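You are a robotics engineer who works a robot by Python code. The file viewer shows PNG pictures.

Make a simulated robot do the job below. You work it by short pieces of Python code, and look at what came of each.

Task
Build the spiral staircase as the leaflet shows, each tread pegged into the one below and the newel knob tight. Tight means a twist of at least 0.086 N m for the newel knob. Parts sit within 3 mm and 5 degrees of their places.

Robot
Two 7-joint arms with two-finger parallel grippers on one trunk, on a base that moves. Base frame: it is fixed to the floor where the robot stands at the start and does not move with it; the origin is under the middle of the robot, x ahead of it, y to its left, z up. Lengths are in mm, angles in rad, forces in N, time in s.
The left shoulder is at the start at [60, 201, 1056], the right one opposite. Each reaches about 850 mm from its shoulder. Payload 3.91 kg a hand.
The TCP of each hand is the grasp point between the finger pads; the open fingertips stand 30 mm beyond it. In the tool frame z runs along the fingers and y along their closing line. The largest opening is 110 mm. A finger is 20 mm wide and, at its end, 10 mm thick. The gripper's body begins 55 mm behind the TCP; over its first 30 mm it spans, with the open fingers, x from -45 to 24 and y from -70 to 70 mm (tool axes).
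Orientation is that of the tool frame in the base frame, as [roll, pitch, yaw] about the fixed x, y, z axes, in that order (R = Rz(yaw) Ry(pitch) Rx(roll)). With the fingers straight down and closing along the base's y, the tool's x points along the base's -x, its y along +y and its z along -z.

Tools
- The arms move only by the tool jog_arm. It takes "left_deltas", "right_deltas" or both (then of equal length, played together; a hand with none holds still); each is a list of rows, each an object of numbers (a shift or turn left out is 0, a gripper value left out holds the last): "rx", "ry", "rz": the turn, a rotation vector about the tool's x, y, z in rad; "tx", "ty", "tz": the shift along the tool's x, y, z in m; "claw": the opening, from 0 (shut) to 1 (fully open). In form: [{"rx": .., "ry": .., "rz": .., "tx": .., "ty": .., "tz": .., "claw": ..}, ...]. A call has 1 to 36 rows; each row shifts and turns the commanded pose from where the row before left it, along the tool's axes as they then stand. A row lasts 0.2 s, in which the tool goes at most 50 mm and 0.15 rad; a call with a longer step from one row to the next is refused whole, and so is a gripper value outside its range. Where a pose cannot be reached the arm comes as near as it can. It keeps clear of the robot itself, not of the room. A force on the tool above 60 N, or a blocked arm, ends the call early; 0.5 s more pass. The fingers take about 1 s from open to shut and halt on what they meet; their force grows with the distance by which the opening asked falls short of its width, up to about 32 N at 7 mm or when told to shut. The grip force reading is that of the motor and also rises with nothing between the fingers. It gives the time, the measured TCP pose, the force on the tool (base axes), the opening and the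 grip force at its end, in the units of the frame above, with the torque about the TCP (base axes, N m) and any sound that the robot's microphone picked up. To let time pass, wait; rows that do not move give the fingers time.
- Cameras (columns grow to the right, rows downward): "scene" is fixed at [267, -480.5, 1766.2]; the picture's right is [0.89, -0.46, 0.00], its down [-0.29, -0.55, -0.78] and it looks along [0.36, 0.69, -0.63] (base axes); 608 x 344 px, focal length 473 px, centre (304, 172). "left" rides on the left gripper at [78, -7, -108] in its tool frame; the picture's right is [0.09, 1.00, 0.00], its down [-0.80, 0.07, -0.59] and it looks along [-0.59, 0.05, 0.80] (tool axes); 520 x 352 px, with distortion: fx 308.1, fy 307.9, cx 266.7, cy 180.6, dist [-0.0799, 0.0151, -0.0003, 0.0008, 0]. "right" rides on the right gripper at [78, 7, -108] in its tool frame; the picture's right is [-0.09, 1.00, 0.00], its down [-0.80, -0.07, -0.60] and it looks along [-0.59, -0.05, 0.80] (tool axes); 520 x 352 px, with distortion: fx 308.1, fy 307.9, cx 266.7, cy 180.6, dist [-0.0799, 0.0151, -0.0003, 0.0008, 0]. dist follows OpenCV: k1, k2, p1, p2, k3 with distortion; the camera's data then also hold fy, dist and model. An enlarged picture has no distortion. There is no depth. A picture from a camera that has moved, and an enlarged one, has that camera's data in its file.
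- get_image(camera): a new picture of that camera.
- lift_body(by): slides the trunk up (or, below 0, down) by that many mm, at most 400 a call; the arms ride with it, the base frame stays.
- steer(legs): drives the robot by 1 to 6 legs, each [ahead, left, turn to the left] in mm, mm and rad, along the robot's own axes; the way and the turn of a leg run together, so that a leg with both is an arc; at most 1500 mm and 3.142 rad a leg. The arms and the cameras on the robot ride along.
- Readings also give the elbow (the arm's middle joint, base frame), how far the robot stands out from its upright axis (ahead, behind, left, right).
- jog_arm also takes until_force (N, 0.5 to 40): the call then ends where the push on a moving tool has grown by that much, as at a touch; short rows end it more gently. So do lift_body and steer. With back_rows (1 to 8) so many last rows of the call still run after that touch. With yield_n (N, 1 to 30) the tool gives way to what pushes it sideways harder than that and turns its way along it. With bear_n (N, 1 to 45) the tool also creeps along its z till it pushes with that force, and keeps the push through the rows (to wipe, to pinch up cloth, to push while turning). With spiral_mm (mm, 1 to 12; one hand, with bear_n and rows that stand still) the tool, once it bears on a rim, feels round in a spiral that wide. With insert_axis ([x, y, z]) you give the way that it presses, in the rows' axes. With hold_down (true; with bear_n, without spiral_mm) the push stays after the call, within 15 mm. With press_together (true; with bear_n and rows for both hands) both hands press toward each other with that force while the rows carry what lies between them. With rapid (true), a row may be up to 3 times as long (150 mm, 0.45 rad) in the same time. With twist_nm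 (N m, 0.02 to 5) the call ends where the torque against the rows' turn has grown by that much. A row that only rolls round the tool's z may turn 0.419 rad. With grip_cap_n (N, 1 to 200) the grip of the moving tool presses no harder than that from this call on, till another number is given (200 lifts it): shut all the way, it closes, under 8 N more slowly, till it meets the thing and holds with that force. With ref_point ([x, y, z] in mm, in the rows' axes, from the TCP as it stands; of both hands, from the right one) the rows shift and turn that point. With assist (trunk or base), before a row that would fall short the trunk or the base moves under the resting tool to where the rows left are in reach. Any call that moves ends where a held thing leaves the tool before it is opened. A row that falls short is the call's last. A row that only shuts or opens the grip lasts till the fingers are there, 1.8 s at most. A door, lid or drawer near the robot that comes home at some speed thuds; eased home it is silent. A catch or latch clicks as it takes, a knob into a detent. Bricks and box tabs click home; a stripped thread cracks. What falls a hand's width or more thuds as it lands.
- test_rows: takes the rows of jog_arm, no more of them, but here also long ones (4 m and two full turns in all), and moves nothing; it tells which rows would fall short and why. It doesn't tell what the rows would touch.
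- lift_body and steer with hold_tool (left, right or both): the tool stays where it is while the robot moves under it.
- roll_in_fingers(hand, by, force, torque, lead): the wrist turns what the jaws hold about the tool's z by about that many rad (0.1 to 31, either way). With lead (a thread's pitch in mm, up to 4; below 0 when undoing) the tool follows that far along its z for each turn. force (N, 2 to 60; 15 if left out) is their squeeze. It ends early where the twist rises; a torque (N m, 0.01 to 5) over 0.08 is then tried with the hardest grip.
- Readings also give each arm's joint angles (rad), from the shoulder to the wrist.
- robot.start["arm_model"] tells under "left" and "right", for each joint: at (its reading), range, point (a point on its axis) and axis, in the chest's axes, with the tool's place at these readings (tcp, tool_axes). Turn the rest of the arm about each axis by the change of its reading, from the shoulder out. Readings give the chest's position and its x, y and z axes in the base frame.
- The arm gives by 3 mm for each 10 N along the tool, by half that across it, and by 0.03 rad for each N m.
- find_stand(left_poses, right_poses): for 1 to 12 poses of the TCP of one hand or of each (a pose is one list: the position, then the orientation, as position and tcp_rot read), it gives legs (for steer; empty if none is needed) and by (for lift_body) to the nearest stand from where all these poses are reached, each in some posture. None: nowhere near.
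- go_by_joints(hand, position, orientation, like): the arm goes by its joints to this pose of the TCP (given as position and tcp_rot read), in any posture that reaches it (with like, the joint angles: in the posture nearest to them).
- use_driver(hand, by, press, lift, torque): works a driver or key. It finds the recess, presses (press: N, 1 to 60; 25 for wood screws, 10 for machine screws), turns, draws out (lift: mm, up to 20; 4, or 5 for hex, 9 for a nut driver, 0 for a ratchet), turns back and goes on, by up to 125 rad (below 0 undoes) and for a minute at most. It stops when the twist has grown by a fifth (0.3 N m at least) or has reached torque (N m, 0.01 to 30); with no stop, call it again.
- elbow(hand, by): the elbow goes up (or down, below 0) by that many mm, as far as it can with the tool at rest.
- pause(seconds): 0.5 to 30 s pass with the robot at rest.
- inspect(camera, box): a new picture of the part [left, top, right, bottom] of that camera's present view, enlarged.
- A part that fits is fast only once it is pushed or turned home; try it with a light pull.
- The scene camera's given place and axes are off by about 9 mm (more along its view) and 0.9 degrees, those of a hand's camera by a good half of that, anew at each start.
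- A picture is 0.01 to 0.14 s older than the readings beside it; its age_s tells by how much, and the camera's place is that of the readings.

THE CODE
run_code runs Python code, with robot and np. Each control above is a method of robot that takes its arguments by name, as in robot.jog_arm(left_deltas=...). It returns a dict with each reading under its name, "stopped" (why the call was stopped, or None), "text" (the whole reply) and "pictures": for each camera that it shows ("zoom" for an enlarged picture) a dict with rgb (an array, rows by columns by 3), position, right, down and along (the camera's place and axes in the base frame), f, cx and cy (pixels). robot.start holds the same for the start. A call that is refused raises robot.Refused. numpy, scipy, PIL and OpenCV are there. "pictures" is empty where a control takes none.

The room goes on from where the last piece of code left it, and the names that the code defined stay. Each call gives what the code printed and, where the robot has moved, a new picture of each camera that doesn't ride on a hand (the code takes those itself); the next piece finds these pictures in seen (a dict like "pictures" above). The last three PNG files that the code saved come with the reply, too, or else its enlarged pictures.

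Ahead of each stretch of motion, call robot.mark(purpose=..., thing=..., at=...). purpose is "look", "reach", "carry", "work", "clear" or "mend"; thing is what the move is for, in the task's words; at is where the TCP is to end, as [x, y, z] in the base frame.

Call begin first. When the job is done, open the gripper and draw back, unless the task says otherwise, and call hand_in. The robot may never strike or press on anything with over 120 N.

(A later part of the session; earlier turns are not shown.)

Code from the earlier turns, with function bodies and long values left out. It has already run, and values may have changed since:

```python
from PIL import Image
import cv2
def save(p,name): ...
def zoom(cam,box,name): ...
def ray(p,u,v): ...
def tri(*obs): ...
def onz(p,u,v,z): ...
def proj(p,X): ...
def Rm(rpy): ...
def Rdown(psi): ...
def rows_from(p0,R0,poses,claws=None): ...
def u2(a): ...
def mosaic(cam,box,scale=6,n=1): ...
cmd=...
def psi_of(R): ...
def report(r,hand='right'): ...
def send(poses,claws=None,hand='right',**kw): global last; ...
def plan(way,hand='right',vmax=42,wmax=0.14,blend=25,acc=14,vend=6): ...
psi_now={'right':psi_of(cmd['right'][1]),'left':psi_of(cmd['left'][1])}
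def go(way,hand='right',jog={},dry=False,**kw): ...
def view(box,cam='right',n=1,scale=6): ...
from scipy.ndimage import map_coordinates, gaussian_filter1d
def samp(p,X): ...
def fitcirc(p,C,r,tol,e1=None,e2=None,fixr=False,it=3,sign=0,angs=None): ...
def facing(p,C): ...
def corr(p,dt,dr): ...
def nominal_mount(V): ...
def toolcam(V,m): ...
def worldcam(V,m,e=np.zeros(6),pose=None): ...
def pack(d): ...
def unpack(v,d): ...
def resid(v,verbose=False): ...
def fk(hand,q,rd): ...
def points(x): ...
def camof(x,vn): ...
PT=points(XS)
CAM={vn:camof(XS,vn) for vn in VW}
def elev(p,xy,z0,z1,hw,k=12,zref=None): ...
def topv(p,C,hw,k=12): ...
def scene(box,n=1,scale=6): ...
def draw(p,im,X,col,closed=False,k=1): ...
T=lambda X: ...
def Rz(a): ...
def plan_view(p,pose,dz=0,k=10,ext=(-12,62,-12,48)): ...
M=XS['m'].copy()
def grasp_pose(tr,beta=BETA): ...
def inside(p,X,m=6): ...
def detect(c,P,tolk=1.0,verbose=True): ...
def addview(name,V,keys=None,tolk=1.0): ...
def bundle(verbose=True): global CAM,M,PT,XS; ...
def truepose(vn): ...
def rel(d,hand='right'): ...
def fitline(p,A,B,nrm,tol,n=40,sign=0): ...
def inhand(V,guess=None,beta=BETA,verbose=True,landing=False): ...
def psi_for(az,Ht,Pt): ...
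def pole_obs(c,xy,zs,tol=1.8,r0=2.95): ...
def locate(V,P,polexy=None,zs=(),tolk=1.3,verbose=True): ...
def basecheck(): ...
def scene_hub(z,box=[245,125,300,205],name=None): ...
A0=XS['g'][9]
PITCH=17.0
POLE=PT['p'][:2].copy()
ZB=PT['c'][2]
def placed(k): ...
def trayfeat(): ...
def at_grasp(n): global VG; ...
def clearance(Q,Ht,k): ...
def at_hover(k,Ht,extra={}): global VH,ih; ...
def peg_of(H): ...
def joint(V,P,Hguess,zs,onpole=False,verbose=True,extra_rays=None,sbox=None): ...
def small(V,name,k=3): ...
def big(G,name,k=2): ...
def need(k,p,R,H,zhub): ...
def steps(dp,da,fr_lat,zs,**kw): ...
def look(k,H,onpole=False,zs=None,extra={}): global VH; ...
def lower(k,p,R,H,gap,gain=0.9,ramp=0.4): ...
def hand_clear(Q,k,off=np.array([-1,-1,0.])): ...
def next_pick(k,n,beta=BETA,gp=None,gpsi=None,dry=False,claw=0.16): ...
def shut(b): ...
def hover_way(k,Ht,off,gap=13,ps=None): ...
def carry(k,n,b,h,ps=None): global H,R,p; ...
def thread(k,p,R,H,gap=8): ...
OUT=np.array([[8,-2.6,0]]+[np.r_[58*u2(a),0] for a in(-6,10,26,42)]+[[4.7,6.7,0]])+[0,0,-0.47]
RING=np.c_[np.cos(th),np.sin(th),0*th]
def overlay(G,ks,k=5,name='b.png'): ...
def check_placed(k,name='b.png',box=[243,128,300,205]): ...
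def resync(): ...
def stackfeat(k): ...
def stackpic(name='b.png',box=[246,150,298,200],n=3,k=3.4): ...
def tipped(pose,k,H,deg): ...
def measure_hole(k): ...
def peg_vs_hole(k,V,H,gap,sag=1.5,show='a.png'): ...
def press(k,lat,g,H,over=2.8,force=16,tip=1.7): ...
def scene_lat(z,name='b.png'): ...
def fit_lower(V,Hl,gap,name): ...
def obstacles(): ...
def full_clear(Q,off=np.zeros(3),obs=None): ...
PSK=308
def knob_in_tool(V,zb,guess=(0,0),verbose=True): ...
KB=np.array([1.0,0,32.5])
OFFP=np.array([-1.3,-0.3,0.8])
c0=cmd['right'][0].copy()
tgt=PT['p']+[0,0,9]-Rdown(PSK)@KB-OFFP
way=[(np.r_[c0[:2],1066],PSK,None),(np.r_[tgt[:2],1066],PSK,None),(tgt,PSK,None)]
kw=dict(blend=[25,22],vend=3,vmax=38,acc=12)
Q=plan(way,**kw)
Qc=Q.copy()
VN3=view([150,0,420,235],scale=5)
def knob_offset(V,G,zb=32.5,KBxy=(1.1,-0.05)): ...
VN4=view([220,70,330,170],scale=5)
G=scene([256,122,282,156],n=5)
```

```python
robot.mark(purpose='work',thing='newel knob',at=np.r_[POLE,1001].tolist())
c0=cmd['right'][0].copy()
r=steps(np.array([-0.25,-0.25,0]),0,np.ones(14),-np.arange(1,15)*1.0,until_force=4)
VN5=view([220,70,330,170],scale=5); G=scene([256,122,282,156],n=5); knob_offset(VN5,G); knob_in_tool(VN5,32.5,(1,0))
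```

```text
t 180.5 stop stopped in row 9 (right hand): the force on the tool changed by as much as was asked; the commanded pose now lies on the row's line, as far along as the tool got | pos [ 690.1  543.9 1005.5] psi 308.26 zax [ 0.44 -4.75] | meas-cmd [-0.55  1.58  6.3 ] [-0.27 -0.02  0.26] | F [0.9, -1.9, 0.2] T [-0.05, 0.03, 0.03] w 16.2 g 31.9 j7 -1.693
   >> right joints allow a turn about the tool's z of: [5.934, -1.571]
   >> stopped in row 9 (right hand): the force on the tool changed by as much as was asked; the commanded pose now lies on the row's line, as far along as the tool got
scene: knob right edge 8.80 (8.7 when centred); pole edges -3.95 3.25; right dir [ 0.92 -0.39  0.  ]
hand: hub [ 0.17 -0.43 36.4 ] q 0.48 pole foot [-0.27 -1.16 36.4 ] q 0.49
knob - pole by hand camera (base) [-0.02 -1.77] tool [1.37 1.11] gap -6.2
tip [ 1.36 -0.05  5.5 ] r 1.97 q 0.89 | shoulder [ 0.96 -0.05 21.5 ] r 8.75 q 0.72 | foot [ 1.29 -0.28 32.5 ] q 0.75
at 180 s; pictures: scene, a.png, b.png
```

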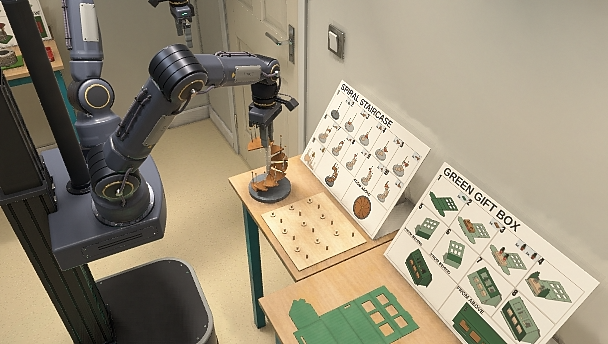

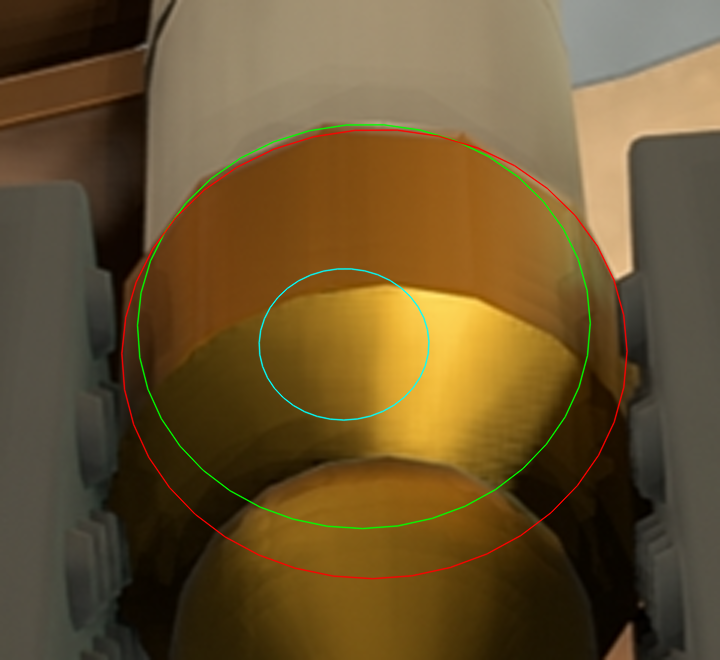

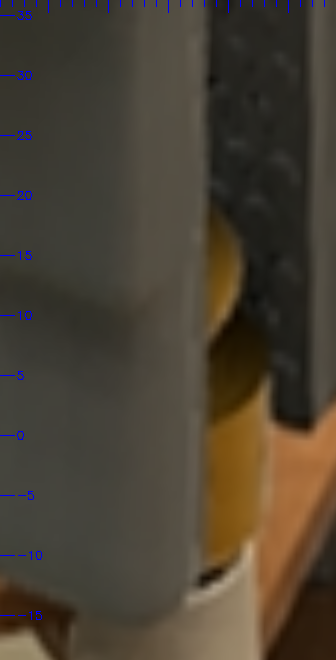

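```python
def knob_gap(name='b.png'):
    G=scene([256,128,282,156],n=6); im=elev(G,POLE,955,1003,13,k=16,zref=968.55); Image.fromarray(im).save(name); return G
Gk0=knob_gap('c.png')
rows=[dict(rz=a) for a in [0.1,0.2]+[0.3]*13+[0.15,0.05]]
r=robot.jog_arm(right_deltas=rows,ref_point=[1.1,0,0],bear_n=3,twist_nm=0.08); last=r; print(r['text'])
Gk1=knob_gap('b.png')
```

```text
clock: 184.2
left_position: [637.9, 1135.1, 1099.5]
left_tcp_rot: [-3.14, -0.001, 3.127]
left_wrist_force: [0.0, 0.5, 0.8]
left_torque: [-0.01, -0.01, -0.01]
left_grip_width: 110.0
left_grasp_force: 0.1
left_joint angles: [0.288, 0.206, -0.084, 1.422, -0.312, 1.393, -0.332]
left_elbow: [345.2, 1041.2, 1360.3]
right_position: [690.8, 541.4, 1004.9]
right_tcp_rot: [3.14, 0.0, 0.976]
right_wrist_force: [-1.2, -0.7, 3.8]
right_torque: [-0.06, 0.01, 0.0]
right_grip_width: 16.1
right_grasp_force: 32.4
right_joint angles: [-0.59, 0.555, -0.529, 1.627, -0.089, 1.068, 2.316]
right_elbow: [415.4, 497.2, 1358.3]
right joints allow a turn about the tool's z of: [1.571, -5.934]
trunk travel left (down, up): [-501.0, 89.0]
robot x, y, heading: [214.6, 709.8, -0.019]
stands out: [552.0, 287.0, 504.0, 297.0]
chest position: [214.6, 709.4, 1056.1]
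chest axes: [[0.9999, -0.016, -0.0014], [0.016, 0.9999, -0.0008], [0.0014, 0.0007, 1.0]]
at 184 s; pictures: scene, c.png, b.png
```

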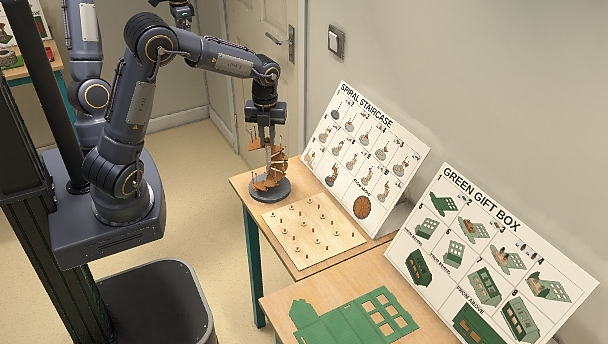

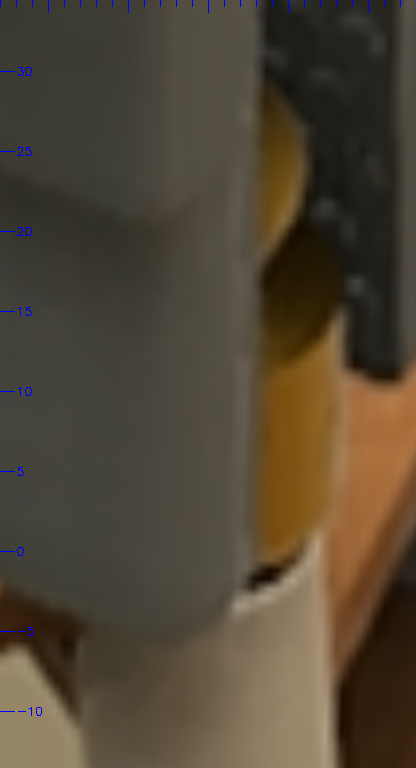

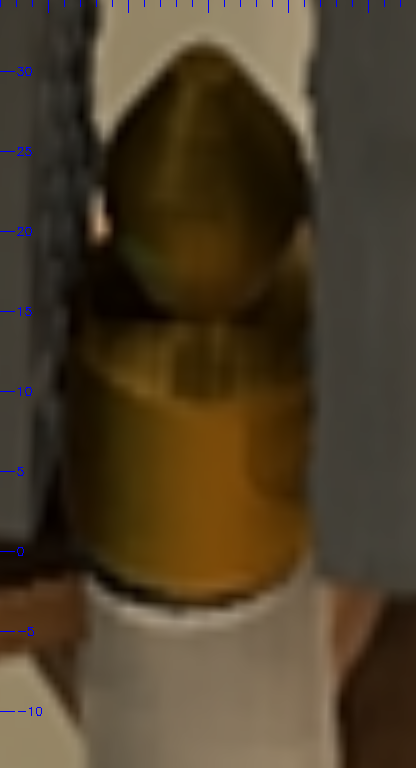

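```python
Rn=Rm(last['right_tcp_rot']); cmd['right']=[np.array(last['right_position'])-[0,0,1.5],Rdown(psi_of(Rn))]; psi_now['right']=psi_of(Rn)
V=view([200,80,350,235],scale=5); knob_in_tool(V,32.5,(1,0))
t=Rn.T@np.array([0.45,0.75,1.5])/1000
rows=[dict(tx=float(t[0]),ty=float(t[1]),tz=float(t[2]),claw=0.24)]+[dict(rz=0.0)]+[dict(rz=-a) for a in (0.2,0.4,0.4,0.4,0.4,0.4,0.4,0.244)]
r=robot.jog_arm(right_deltas=rows); last=r
psi_now['right']+=np.degrees(2.844); cmd['right']=[cmd['right'][0]+[0.45,0.75,1.5],Rdown(psi_now['right'])]; report(r)
G=knob_gap('b.png'); V=view([200,80,350,235],scale=5); small(V,'a.png',2)
zb=r['right_position'][2]-0.5-(968.55+3.4); print(zb); _=knob_in_tool(V,zb,(0,0))
```

```text
tip [ 1.36 -0.12  5.5 ] r 1.98 q 0.93 | shoulder [ 0.85 -0.17 21.5 ] r 8.85 q 0.81 | foot [ 1.5  -0.13 32.5 ] q 0.69
t 186.5 stop None | pos [ 691.2  542.9 1004.9] psi 219.22 zax [ 1.78 -0.6 ] | meas-cmd [-0.05  0.75  0.  ] [-0.03 -0.1   0.35] | F [-0.4, 0.6, -0.5] T [0.02, 0.0, -0.03] w 26.2 g 0.0 j7 -0.271
   >> right joints allow a turn about the tool's z of: [4.363, -2.967]
32.450000000000045
tip [1.25 0.3  5.45] r 1.97 q 0.81 | shoulder [ 0.59  0.28 21.45] r 8.93 q 0.96 | foot [ 1.28  0.61 32.45] q 0.85
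at 187 s; pictures: scene, b.png, a.png
```

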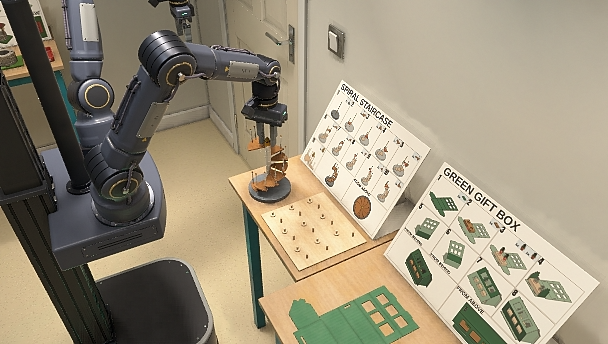

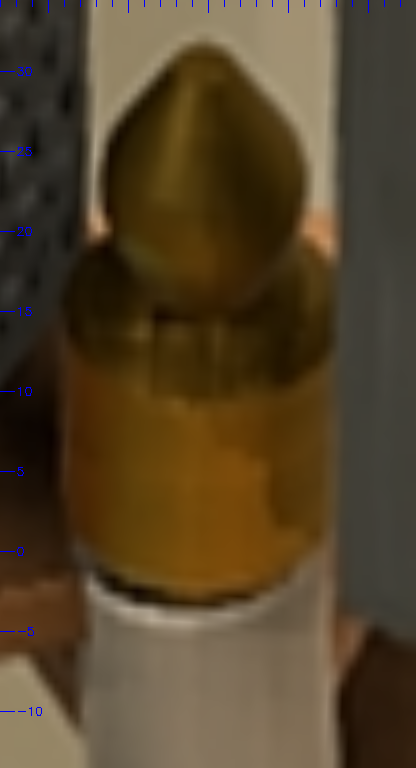

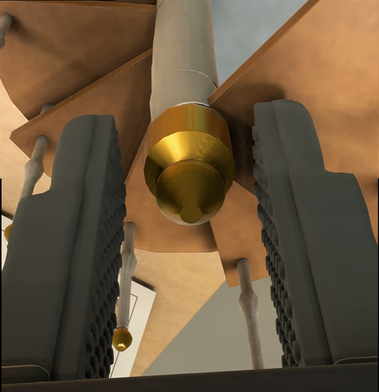

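```python
Gb0=scene([243,128,300,205],n=2)
r=robot.roll_in_fingers(hand='right',by=12,force=15,torque=0.13,lead=1.0); last=r
print('\n'.join(l for l in r['text'].split('\n') if not l.startswith(('left_','chest','stands','trunk'))))
G=knob_gap('b.png'); G=scene([243,120,300,205],n=2); overlay(G,[0,4,8],k=2.2,name='a.png'); C,rr,q=fitcirc(G,PT['c'],65.8,2.0); print('base moved',C[:2]-[689.38,539.2],q)
```

```text
clock: 225.1
right_position: [689.9, 543.2, 1004.1]
right_tcp_rot: [-3.141, 0.005, 1.24]
right_wrist_force: [-0.2, 0.9, -0.4]
right_mean force: [-0.45, 0.07, -0.56]
right_torque: [-0.01, 0.0, -0.04]
right_grip_width: 28.1
right_grasp_force: 0.1
right_joint angles: [-0.777, 0.641, -0.817, 1.625, 0.115, 1.07, 1.894]
right_elbow: [414.9, 543.1, 1361.0]
robot x, y, heading: [214.6, 709.8, -0.019]
fingers rolled: 12.008
strokes: 5
base moved [-0.43  1.2 ] 0.8
at 225 s; pictures: scene, b.png, a.png
```

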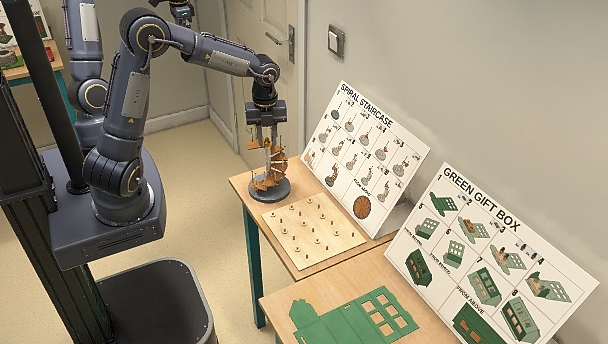

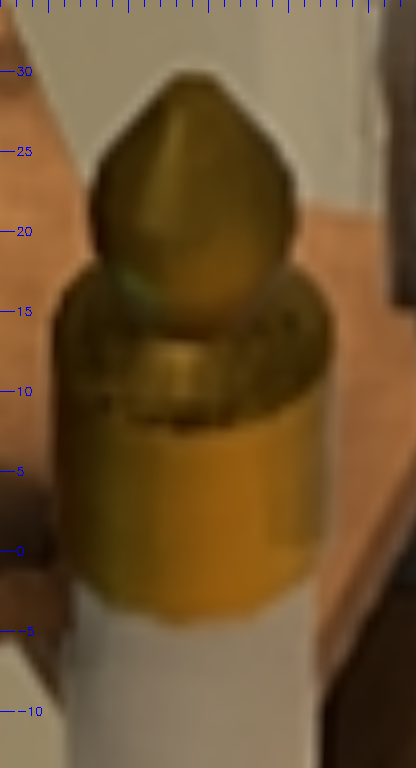

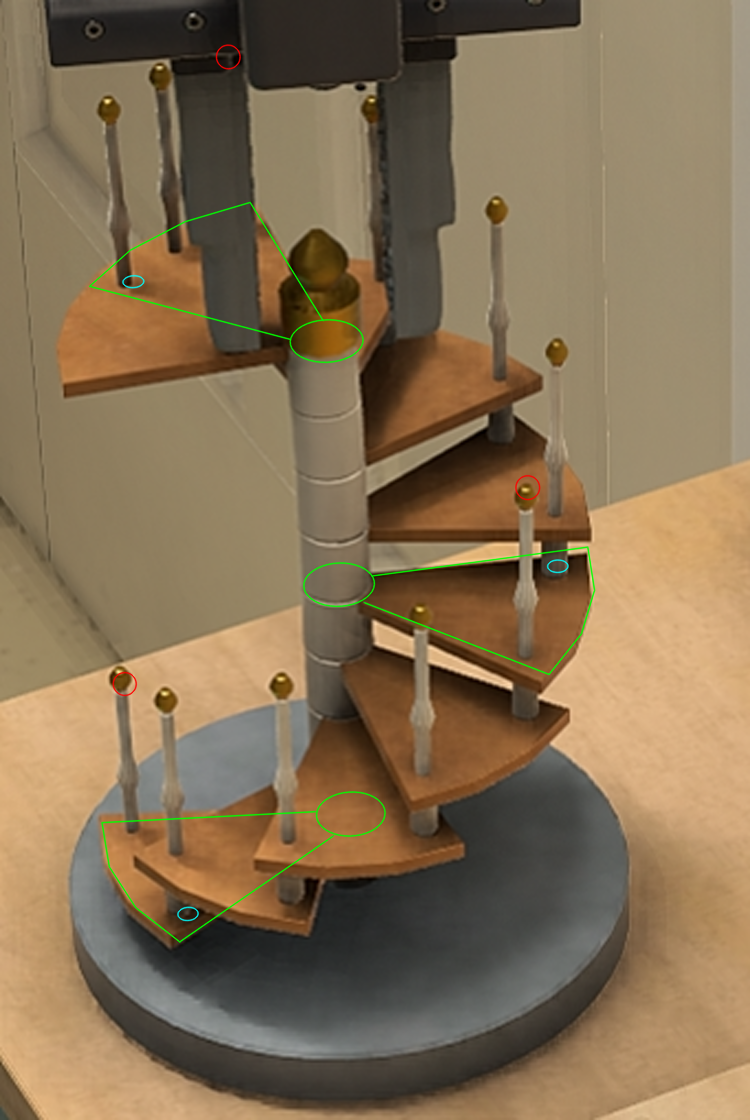

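```python
V=view([200,80,350,235],scale=5); small(V,'a.png',2)
for zb in (33.3,34.3): _=knob_in_tool(V,zb,(0,0))
def knob_scene(POLE):
    G=scene([256,128,282,156],n=6); im=elev(G,POLE,960,1003,22,k=14,zref=968.55); return G,im
P2=POLE+[-0.43,1.2]; G,im=knob_scene(P2); Image.fromarray(im).save('b.png')
# base: rim and the mottled top, against the first picture
def base_turn(G,name=None):
    C,rr,q=fitcirc(G,np.r_[P2,ZB]+[-0.68,-1.33,0],65.8,2.5); sh=C[:2]-[689.38,539.2]
    a=np.arange(0,360,0.25); rs=np.arange(30,62,0.7); U=np.stack([np.cos(np.radians(a)),np.sin(np.radians(a)),0*a],1)
    I0=samp(CAM['S0'],np.r_[POLE,ZB]+rs[:,None,None]*U[None]); I1=samp(G,np.r_[POLE+sh,ZB]+rs[:,None,None]*U[None])
    from scipy.ndimage import gaussian_filter, binary_erosion
    def prep(I):
        m=binary_erosion((I[...,2]>I[...,0]+2),np.ones((3,13))); g=np.log(I.sum(2)+10); w=m.astype(float)
        lo=gaussian_filter(g*w,(7,30),mode='wrap')/np.maximum(gaussian_filter(w,(7,30),mode='wrap'),1e-3); hi=gaussian_filter(g*w,(1.5,6),mode='wrap')/np.maximum(gaussian_filter(w,(1.5,6),mode='wrap'),1e-3)
        return np.clip(hi-lo,-0.03,0.03)*w,w
    A,wa=prep(I0);B,wb=prep(I1); sc_=[(np.roll(A,k,1)*B).sum()/np.sqrt(((np.roll(A,k,1)*wb)**2).sum()*((B*np.roll(wa,k,1))**2).sum()) for k in range(-160,161)]
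    k=int(np.argmax(sc_))-160; print('base shift',sh,'q %.2f'%q,'turn %.2f deg (match %.2f)'%(k*0.25,max(sc_))); return sh,k*0.25
base_turn(Gb0); _=base_turn(scene([243,160,300,205],n=5))
```

```text
tip [ 0.8  -0.75  6.3 ] r 1.98 q 0.97 | shoulder [ 0.21 -0.78 22.3 ] r 8.94 q 0.82 | foot [ 0.8  -0.67 33.3 ] q 0.82
tip [ 0.14 -0.78  7.3 ] r 1.99 q 0.96 | shoulder [-0.38 -0.81 23.3 ] r 9.01 q 0.82 | foot [ 0.33 -0.68 34.3 ] q 0.86
base shift [0.1  0.75] q 0.81 turn -40.00 deg (match 0.58)
base shift [-0.47  1.18] q 0.78 turn -40.00 deg (match 0.39)
at 225 s; pictures: a.png, b.png
```

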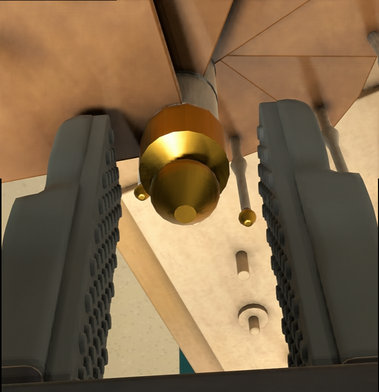

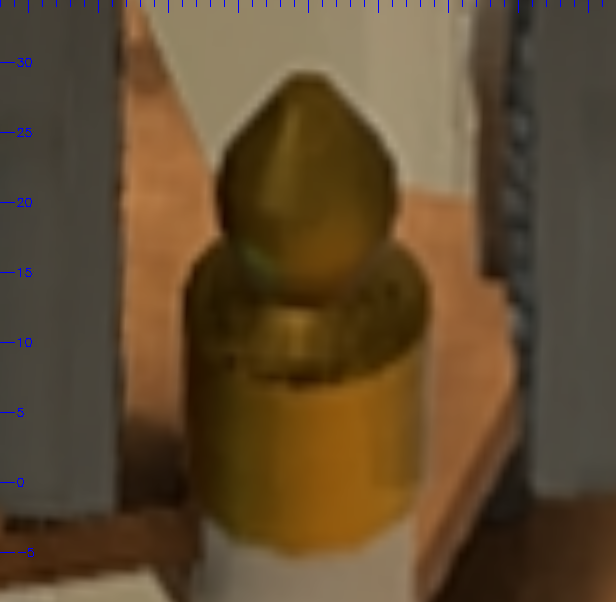

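```python
Rn=Rm(last['right_tcp_rot']); t=Rn.T@np.array([-0.45,0.15,-0.3])/1000
rows=[dict(tx=float(t[0]),ty=float(t[1]),tz=float(t[2]),rz=-0.1)]+[dict(rz=-a) for a in [0.3]+[0.4]*9+[0.25]]
r=robot.jog_arm(right_deltas=rows); last=r
Rn=Rm(r['right_tcp_rot']); cmd['right']=[np.array(r['right_position']),Rdown(psi_of(Rn))]; psi_now['right']=psi_of(Rn); report(r)
V=view([200,80,350,235],scale=5); small(V,'a.png',2)
for zb in (33.3,34.3): _=knob_in_tool(V,zb,(0,0))
```

```text
t 228.0 stop None | pos [ 689.3  541.9 1004.7] psi 314.28 zax [1.16 2.53] | meas-cmd [0. 0. 0.] [ 0.14 -0.07 -0.  ] | F [-0.7, 0.6, -0.7] T [0.0, 0.0, -0.02] w 28.1 g 0.2 j7 -1.908
   >> right joints allow a turn about the tool's z of: [6.109, -1.222]
tip [ 1.16 -0.75  6.3 ] r 1.96 q 0.91 | shoulder [ 0.5  -0.74 22.3 ] r 8.89 q 0.81 | foot [ 0.98 -0.8  33.3 ] q 0.63
tip [ 0.49 -0.79  7.3 ] r 1.98 q 0.92 | shoulder [-0.09 -0.77 23.3 ] r 8.96 q 0.81 | foot [ 0.51 -0.86 34.3 ] q 0.66
at 228 s; pictures: scene, a.png
```

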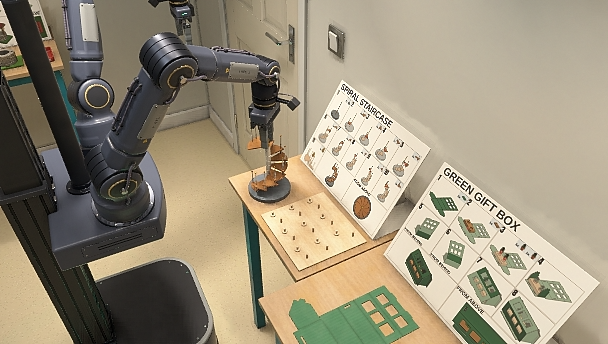

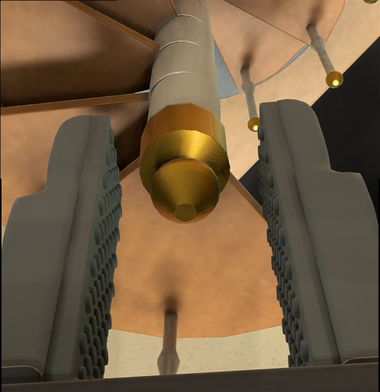

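```python
def brief(r): print('\n'.join(l for l in r['text'].split('\n') if not l.startswith(('left_','chest','stands','trunk','robot x','right_elbow'))))
r=robot.jog_arm(right_deltas=[dict(ty=-0.0003,claw=0.2),dict(claw=0.0)]); brief(r)
ps0=psi_of(Rm(r['right_tcp_rot']))
r=robot.jog_arm(right_deltas=[dict(rz=0.07)]+[dict(rz=0.14)]*32,bear_n=5,twist_nm=0.07); last=r; brief(r)
print('turned',(ps0-psi_of(Rm(r['right_tcp_rot'])))%360)
G=scene([243,120,300,205],n=2); overlay(G,[0,4,8],k=2.2,name='a.png'); C,rr,q=fitcirc(G,PT['c'],65.8,2.5); print('base moved',C[:2]-[689.38,539.2],q)
```

```text
clock: 229.1
right_position: [690.0, 542.4, 1004.2]
right_tcp_rot: [3.141, -0.004, -0.797]
right_wrist_force: [0.3, -0.1, 2.6]
right_torque: [-0.02, -0.11, -0.01]
right_grip_width: 16.4
right_grasp_force: 32.2
right_joint angles: [-0.124, 0.504, 0.129, 1.63, -0.449, 1.134, -1.904]
right joints allow a turn about the tool's z of: [6.109, -1.222]
clock: 236.2
right_position: [689.9, 542.2, 1003.3]
right_tcp_rot: [3.138, 0.001, 0.939]
right_wrist_force: [0.3, -2.0, 4.4]
right_torque: [-0.01, 0.02, 0.03]
right_grip_width: 16.1
right_grasp_force: 32.1
right_joint angles: [-0.798, 0.651, -0.85, 1.63, 0.14, 1.068, 2.175]
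right joints allow a turn about the tool's z of: [1.571, -5.76]
turned 260.53452676528906
base moved [-0.46  1.21] 0.7833333333333333
at 236 s; pictures: scene, a.png
```

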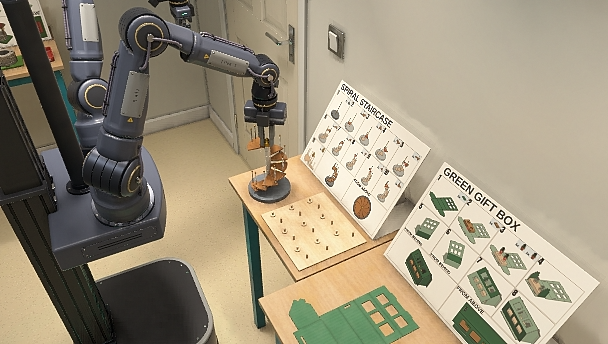

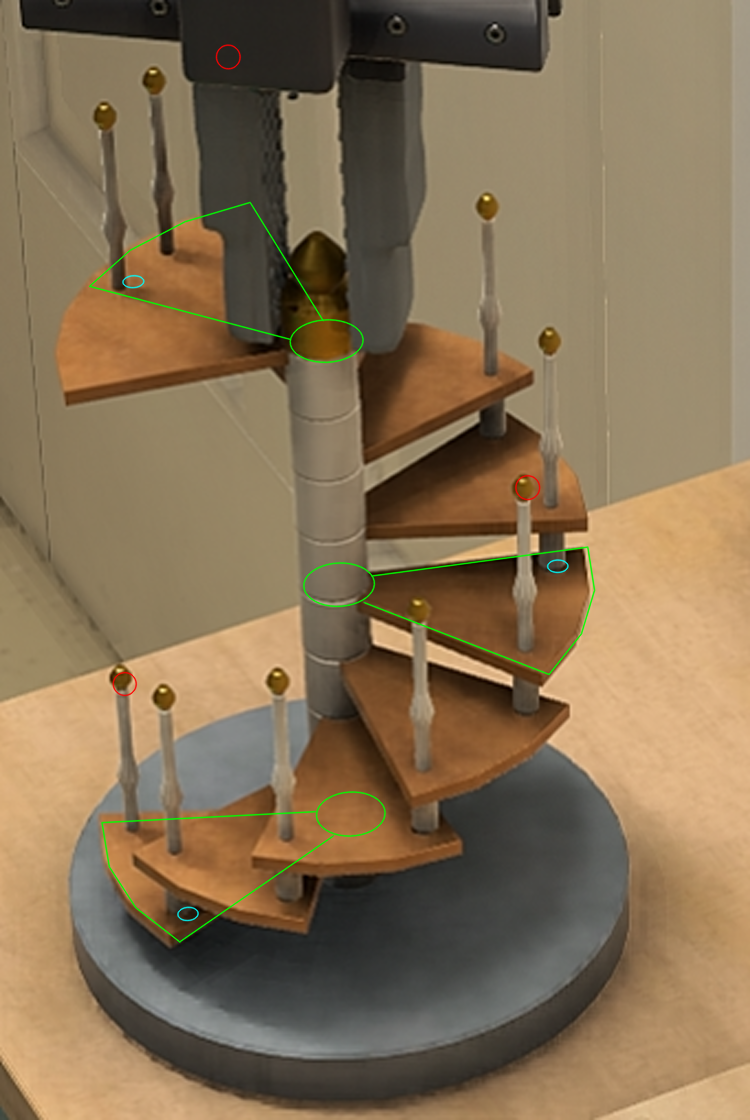

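```python
OUTL=np.array([[8,-2.6,0]]+[np.r_[58*u2(a),0] for a in np.linspace(-6,83,7)]+[[-1.7,7.8,0]])+[0,0,-0.47]
def overlay2(G,P,da=0,k=3,name='a.png'):
    im=cv2.resize(G['rgb'],None,fx=k,fy=k,interpolation=cv2.INTER_CUBIC)
    for j in range(9):
        c=np.r_[P,ZB+PITCH*(j+1)];Rj=Rz(A0+36*j+da);T=lambda X:c+np.array(X)@Rj.T
        draw(G,im,T((OUT if j<8 else OUTL)[1:-1]),(0,255,0),False,k)
        for a in ([0] if j<8 else [0,20,40]):
            X=T(np.r_[50*u2(a),45]); e1,e2=facing(G,X); draw(G,im,X+2.6*(RING[:,:1]*e1+RING[:,1:2]*e2),(255,0,0),True,k)
    Image.fromarray(im).save(name)
G=scene([245,122,295,198],n=4); overlay2(G,P2,k=3)
im=elev(G,P2,960,1003,14,k=14,zref=968.55); Image.fromarray(im).save('b.png')
```

```text
at 236 s; pictures: a.png, b.png
```

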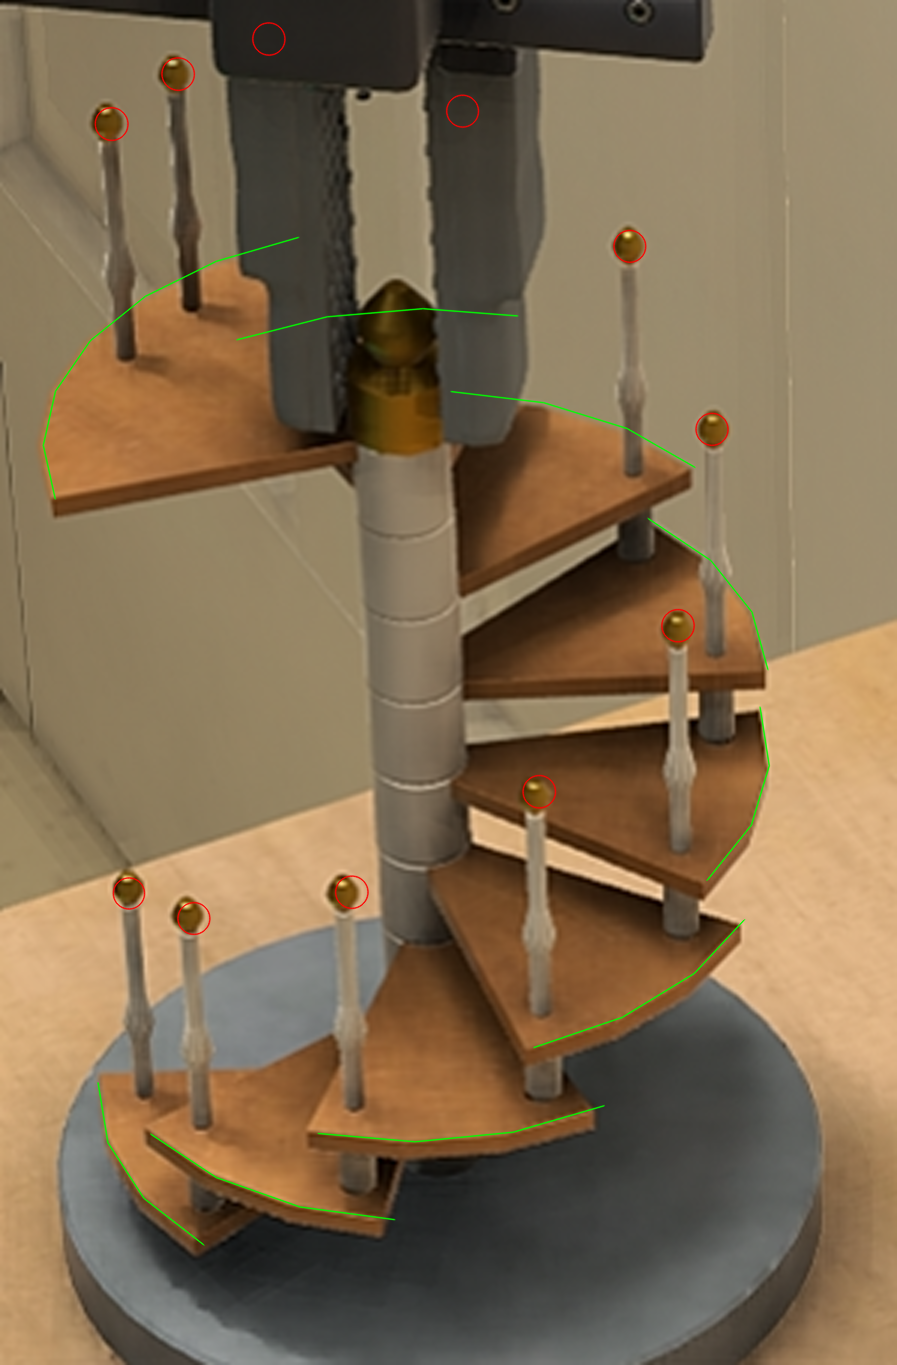

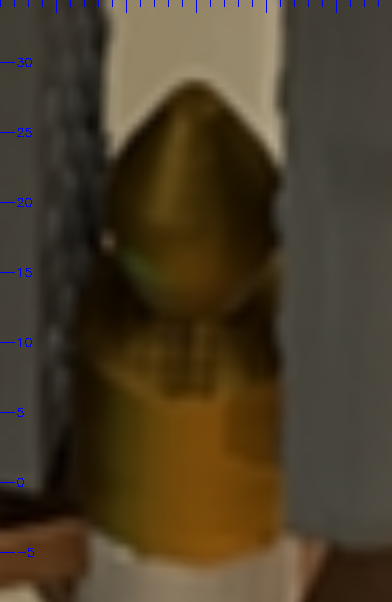

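```python
ps0=psi_of(Rm(last['right_tcp_rot']))
r=robot.jog_arm(right_deltas=[dict(rz=0.06)]*22+[dict(rz=0.0)]*2,bear_n=5,twist_nm=0.10); last=r; brief(r)
print('turned',(ps0-psi_of(Rm(r['right_tcp_rot']))+180)%360-180)
G=scene([245,122,295,198],n=3); overlay2(G,P2,k=2.2); C,rr,q=fitcirc(scene([243,160,300,205]),PT['c'],65.8,2.5); print('base moved',C[:2]-[689.38,539.2],q)
```

```text
clock: 241.2
right_position: [689.8, 542.4, 1003.1]
right_tcp_rot: [-3.141, -0.001, -0.384]
right_wrist_force: [1.2, -1.7, 6.1]
right_mean force: [0.45, -1.58, 4.34]
right_torque: [0.04, 0.04, 0.01]
right_grip_width: 16.1
right_grasp_force: 31.9
right_joint angles: [-1.026, 1.049, -1.461, 1.63, 0.744, 1.274, 3.03]
right joints allow a turn about the tool's z of: [0.175, -6.283]
turned 75.80231629580794
base moved [-0.47  1.2 ] 0.775
at 241 s; pictures: scene, a.png
```

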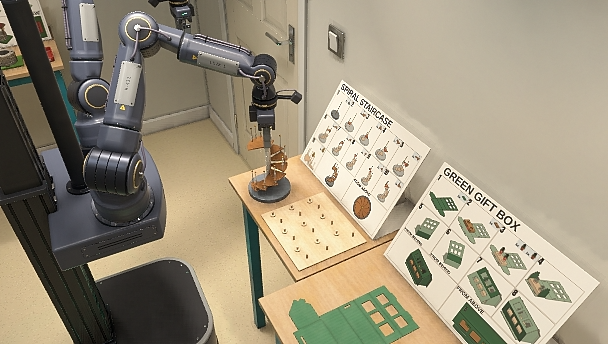

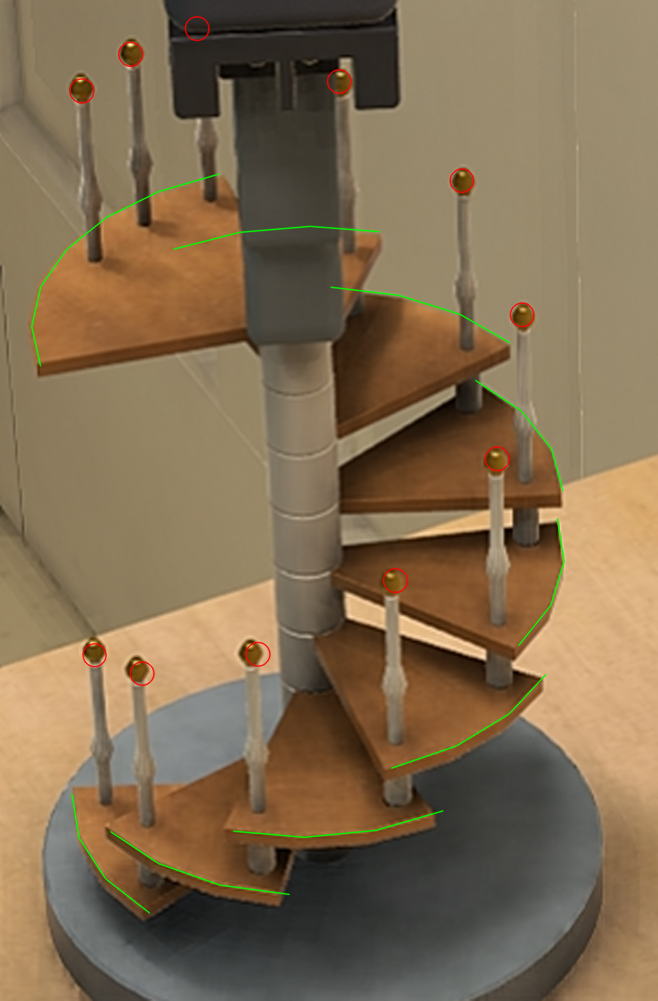

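```python
r=robot.jog_arm(right_deltas=[dict(tz=-0.001,claw=0.24),dict(rz=0.0),dict(rz=-0.2)]+[dict(rz=-0.4)]*10+[dict(rz=-0.2)]); last=r; brief(r)
V=view([200,80,350,235],scale=5); zb=r['right_position'][2]-0.5-968.7; print(zb); T_,S_,B_=knob_in_tool(V,zb,(0,0))
G=scene([256,128,282,156],n=6); Image.fromarray(elev(G,P2,960,1003,14,k=14,zref=968.55)).save('b.png')
assert np.hypot(0.5*(T_[0]+S_[0])-0.3,T_[1])<1.3
r=robot.roll_in_fingers(hand='right',by=6.0,force=20,torque=0.13,lead=1.0); last=r; brief(r)
G=scene([245,122,295,198],n=3); overlay2(G,P2,k=2.2); C,rr,q=fitcirc(scene([243,160,300,205]),PT['c'],65.8,2.5); print('base moved',C[:2]-[689.38,539.2],q)
G=scene([256,128,282,156],n=6); Image.fromarray(elev(G,P2,960,1003,14,k=14,zref=968.55)).save('c.png')
```

```text
clock: 244.6
right_position: [688.2, 542.5, 1001.1]
right_tcp_rot: [-3.141, 0.0, -2.267]
right_wrist_force: [0.1, -0.1, 1.0]
right_torque: [-0.03, -0.02, -0.02]
right_grip_width: 26.0
right_grasp_force: 0.0
right_joint angles: [-0.553, 0.546, -0.471, 1.637, -0.126, 1.058, -0.689]
right joints allow a turn about the tool's z of: [4.538, -2.618]
31.899999999999977
tip [ 0.26 -0.44  4.9 ] r 1.98 q 0.76 | shoulder [-0.39 -0.44 20.9 ] r 8.98 q 0.84 | foot [ 0.07 -0.49 31.9 ] q 0.62
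clock: 269.5
right_position: [689.8, 541.2, 1000.5]
right_tcp_rot: [-3.13, -0.001, 2.813]
right_wrist_force: [0.1, 0.2, -0.3]
right_mean force: [-0.01, -0.2, -0.52]
right_torque: [-0.01, -0.01, 0.03]
right_grip_width: 27.5
right_grasp_force: 0.1
right_joint angles: [-0.648, 0.585, -0.611, 1.628, -0.038, 1.061, 0.443]
fingers rolled: 5.061
strokes: 4
stopped: the twist at the wrist rose to the torque asked for
base moved [-0.8  0.4] 0.8
at 270 s; pictures: scene, b.png, a.png, c.png
```

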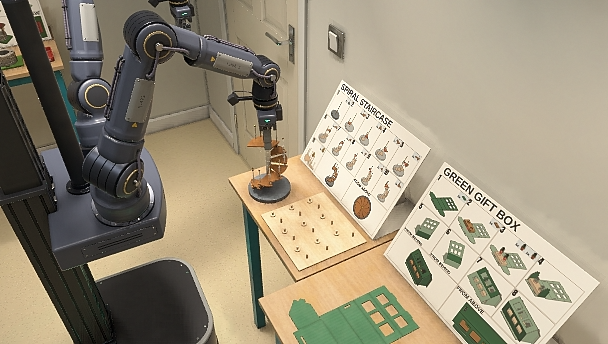

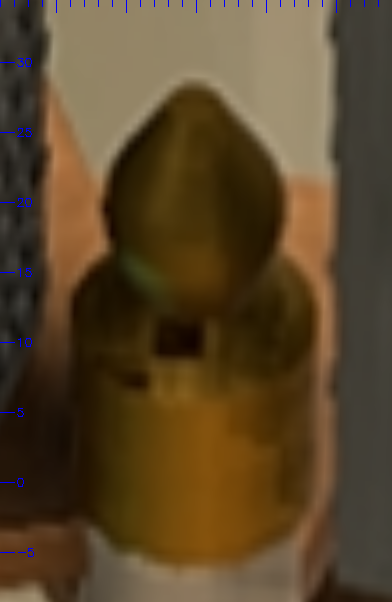

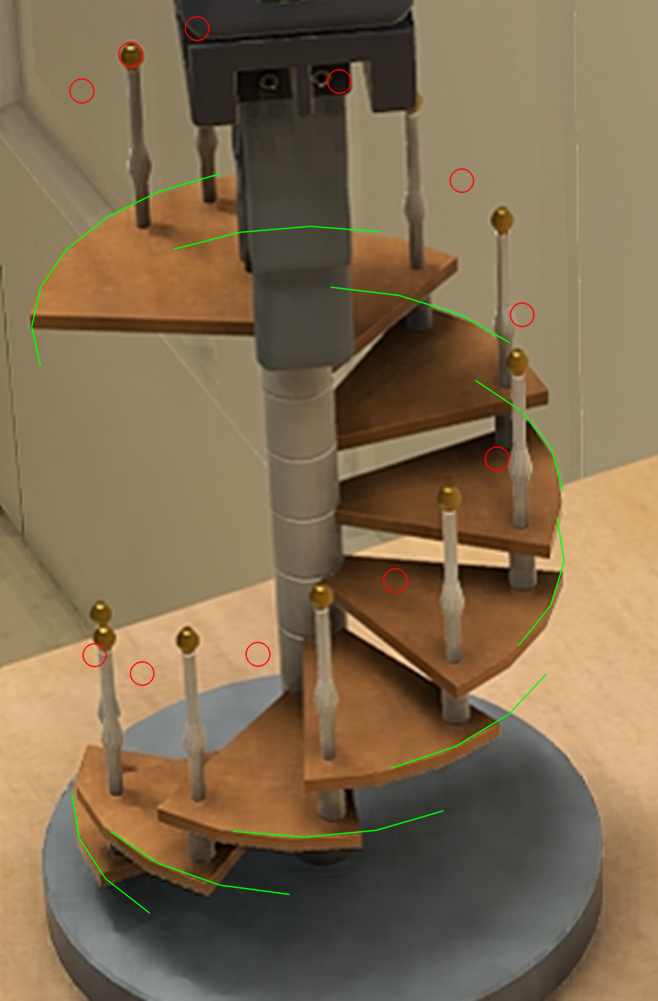

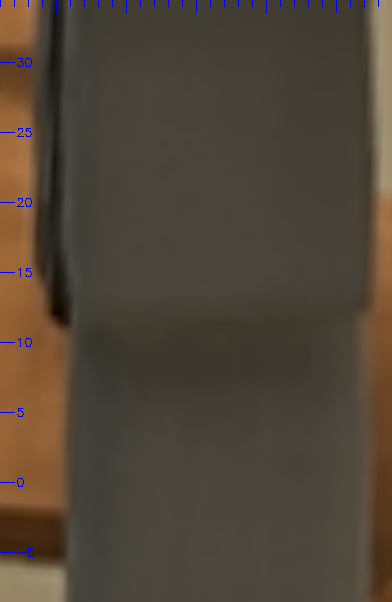

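```python
P3=POLE+[-0.8,0.4]
G=scene([245,122,295,198],n=4); overlay2(G,P3,da=-20.5,k=2.6,name='b.png')
V=view([130,0,420,235],scale=4.5,n=1); save(V,'a.png')
zb=last['right_position'][2]-0.5-968.2; _=knob_in_tool(V,zb,(0,0))
```

```text
tip [ 1.19 -0.56  4.8 ] r 1.97 q 0.98 | shoulder [ 0.53 -0.42 20.8 ] r 8.95 q 0.94 | foot [ 1.09 -0.15 31.8 ] q 0.79
at 270 s; pictures: b.png, a.png
```

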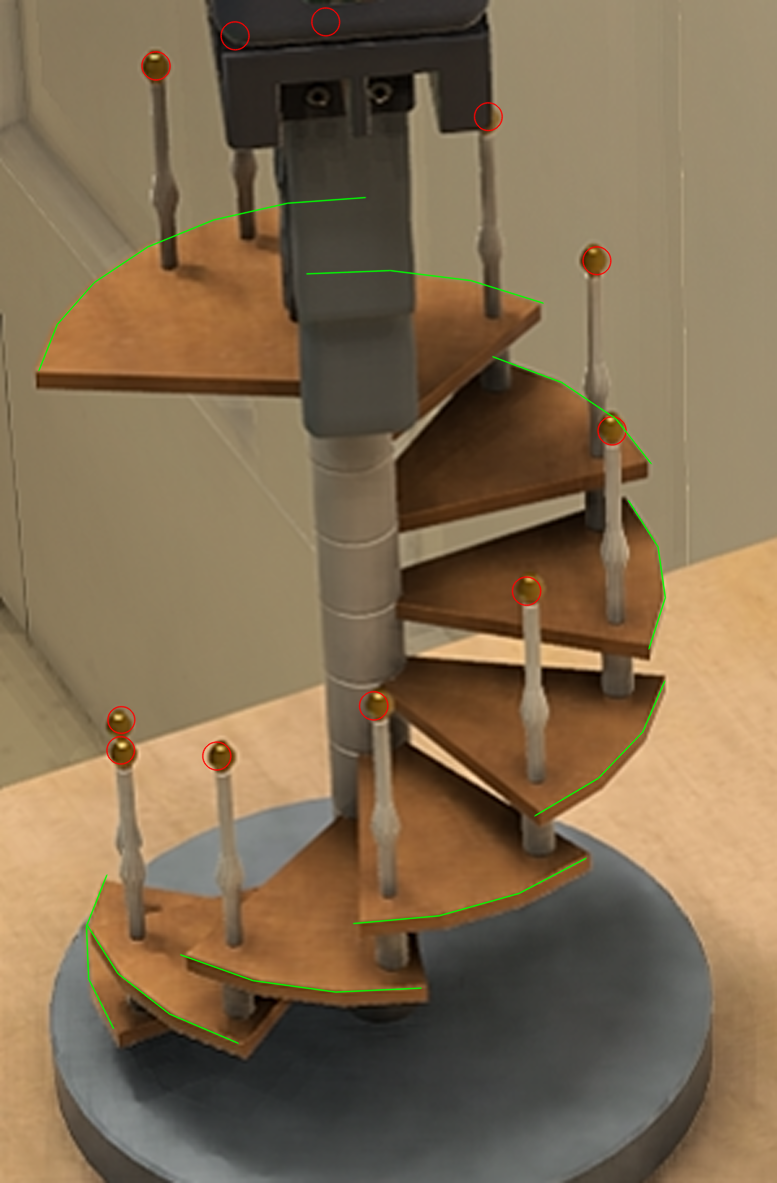

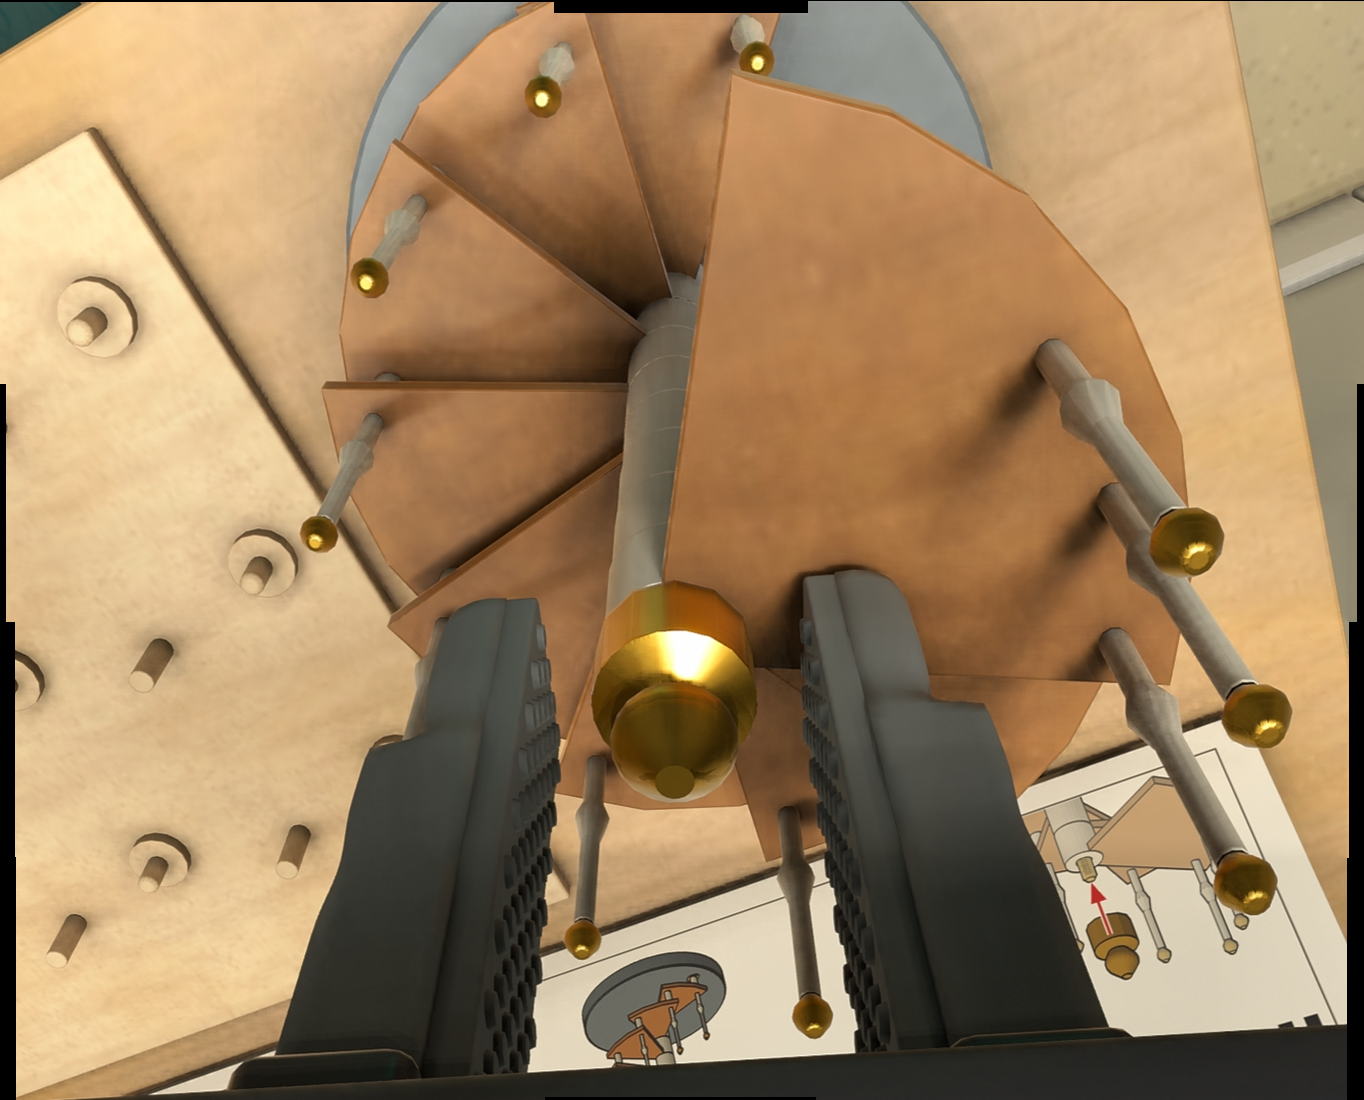

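```python
robot.mark(purpose='mend',thing='newel knob',at=[689.3,541,1002])
r=robot.jog_arm(right_deltas=[dict(tz=-0.0013,claw=0.2),dict(claw=0.0)]); brief(r)
ps0=psi_of(Rm(r['right_tcp_rot']))
r=robot.jog_arm(right_deltas=[dict(rz=-0.045)]*8,twist_nm=0.25); last=r; brief(r)
print('turned',(ps0-psi_of(Rm(r['right_tcp_rot']))+180)%360-180)
C,rr,q=fitcirc(scene([243,160,300,205]),PT['c'],65.8,2.5); sh=C[:2]-[689.38,539.2]; print('base moved',sh,q)
G=scene([245,122,295,198],n=3); overlay2(G,POLE+sh,k=2.2)
```

```text
clock: 270.4
right_position: [690.6, 540.5, 1002.5]
right_tcp_rot: [-3.128, -0.003, 2.813]
right_wrist_force: [0.3, -0.6, 0.1]
right_torque: [0.02, 0.02, 0.02]
right_grip_width: 16.5
right_grasp_force: 31.4
right_joint angles: [-0.648, 0.585, -0.613, 1.623, -0.04, 1.068, 0.443]
right joints allow a turn about the tool's z of: [3.491, -3.84]
clock: 273.2
right_position: [690.6, 542.1, 1002.1]
right_tcp_rot: [-3.136, -0.003, -3.109]
right_wrist_force: [-1.8, 0.2, 3.2]
right_torque: [0.03, -0.01, -0.07]
right_grip_width: 16.5
right_grasp_force: 32.0
right_joint angles: [-0.585, 0.562, -0.518, 1.627, -0.098, 1.066, 0.129]
right joints allow a turn about the tool's z of: [3.84, -3.491]
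turned -20.694393723526474
base moved [-0.9   0.99] 0.8
at 273 s; pictures: scene, a.png
```

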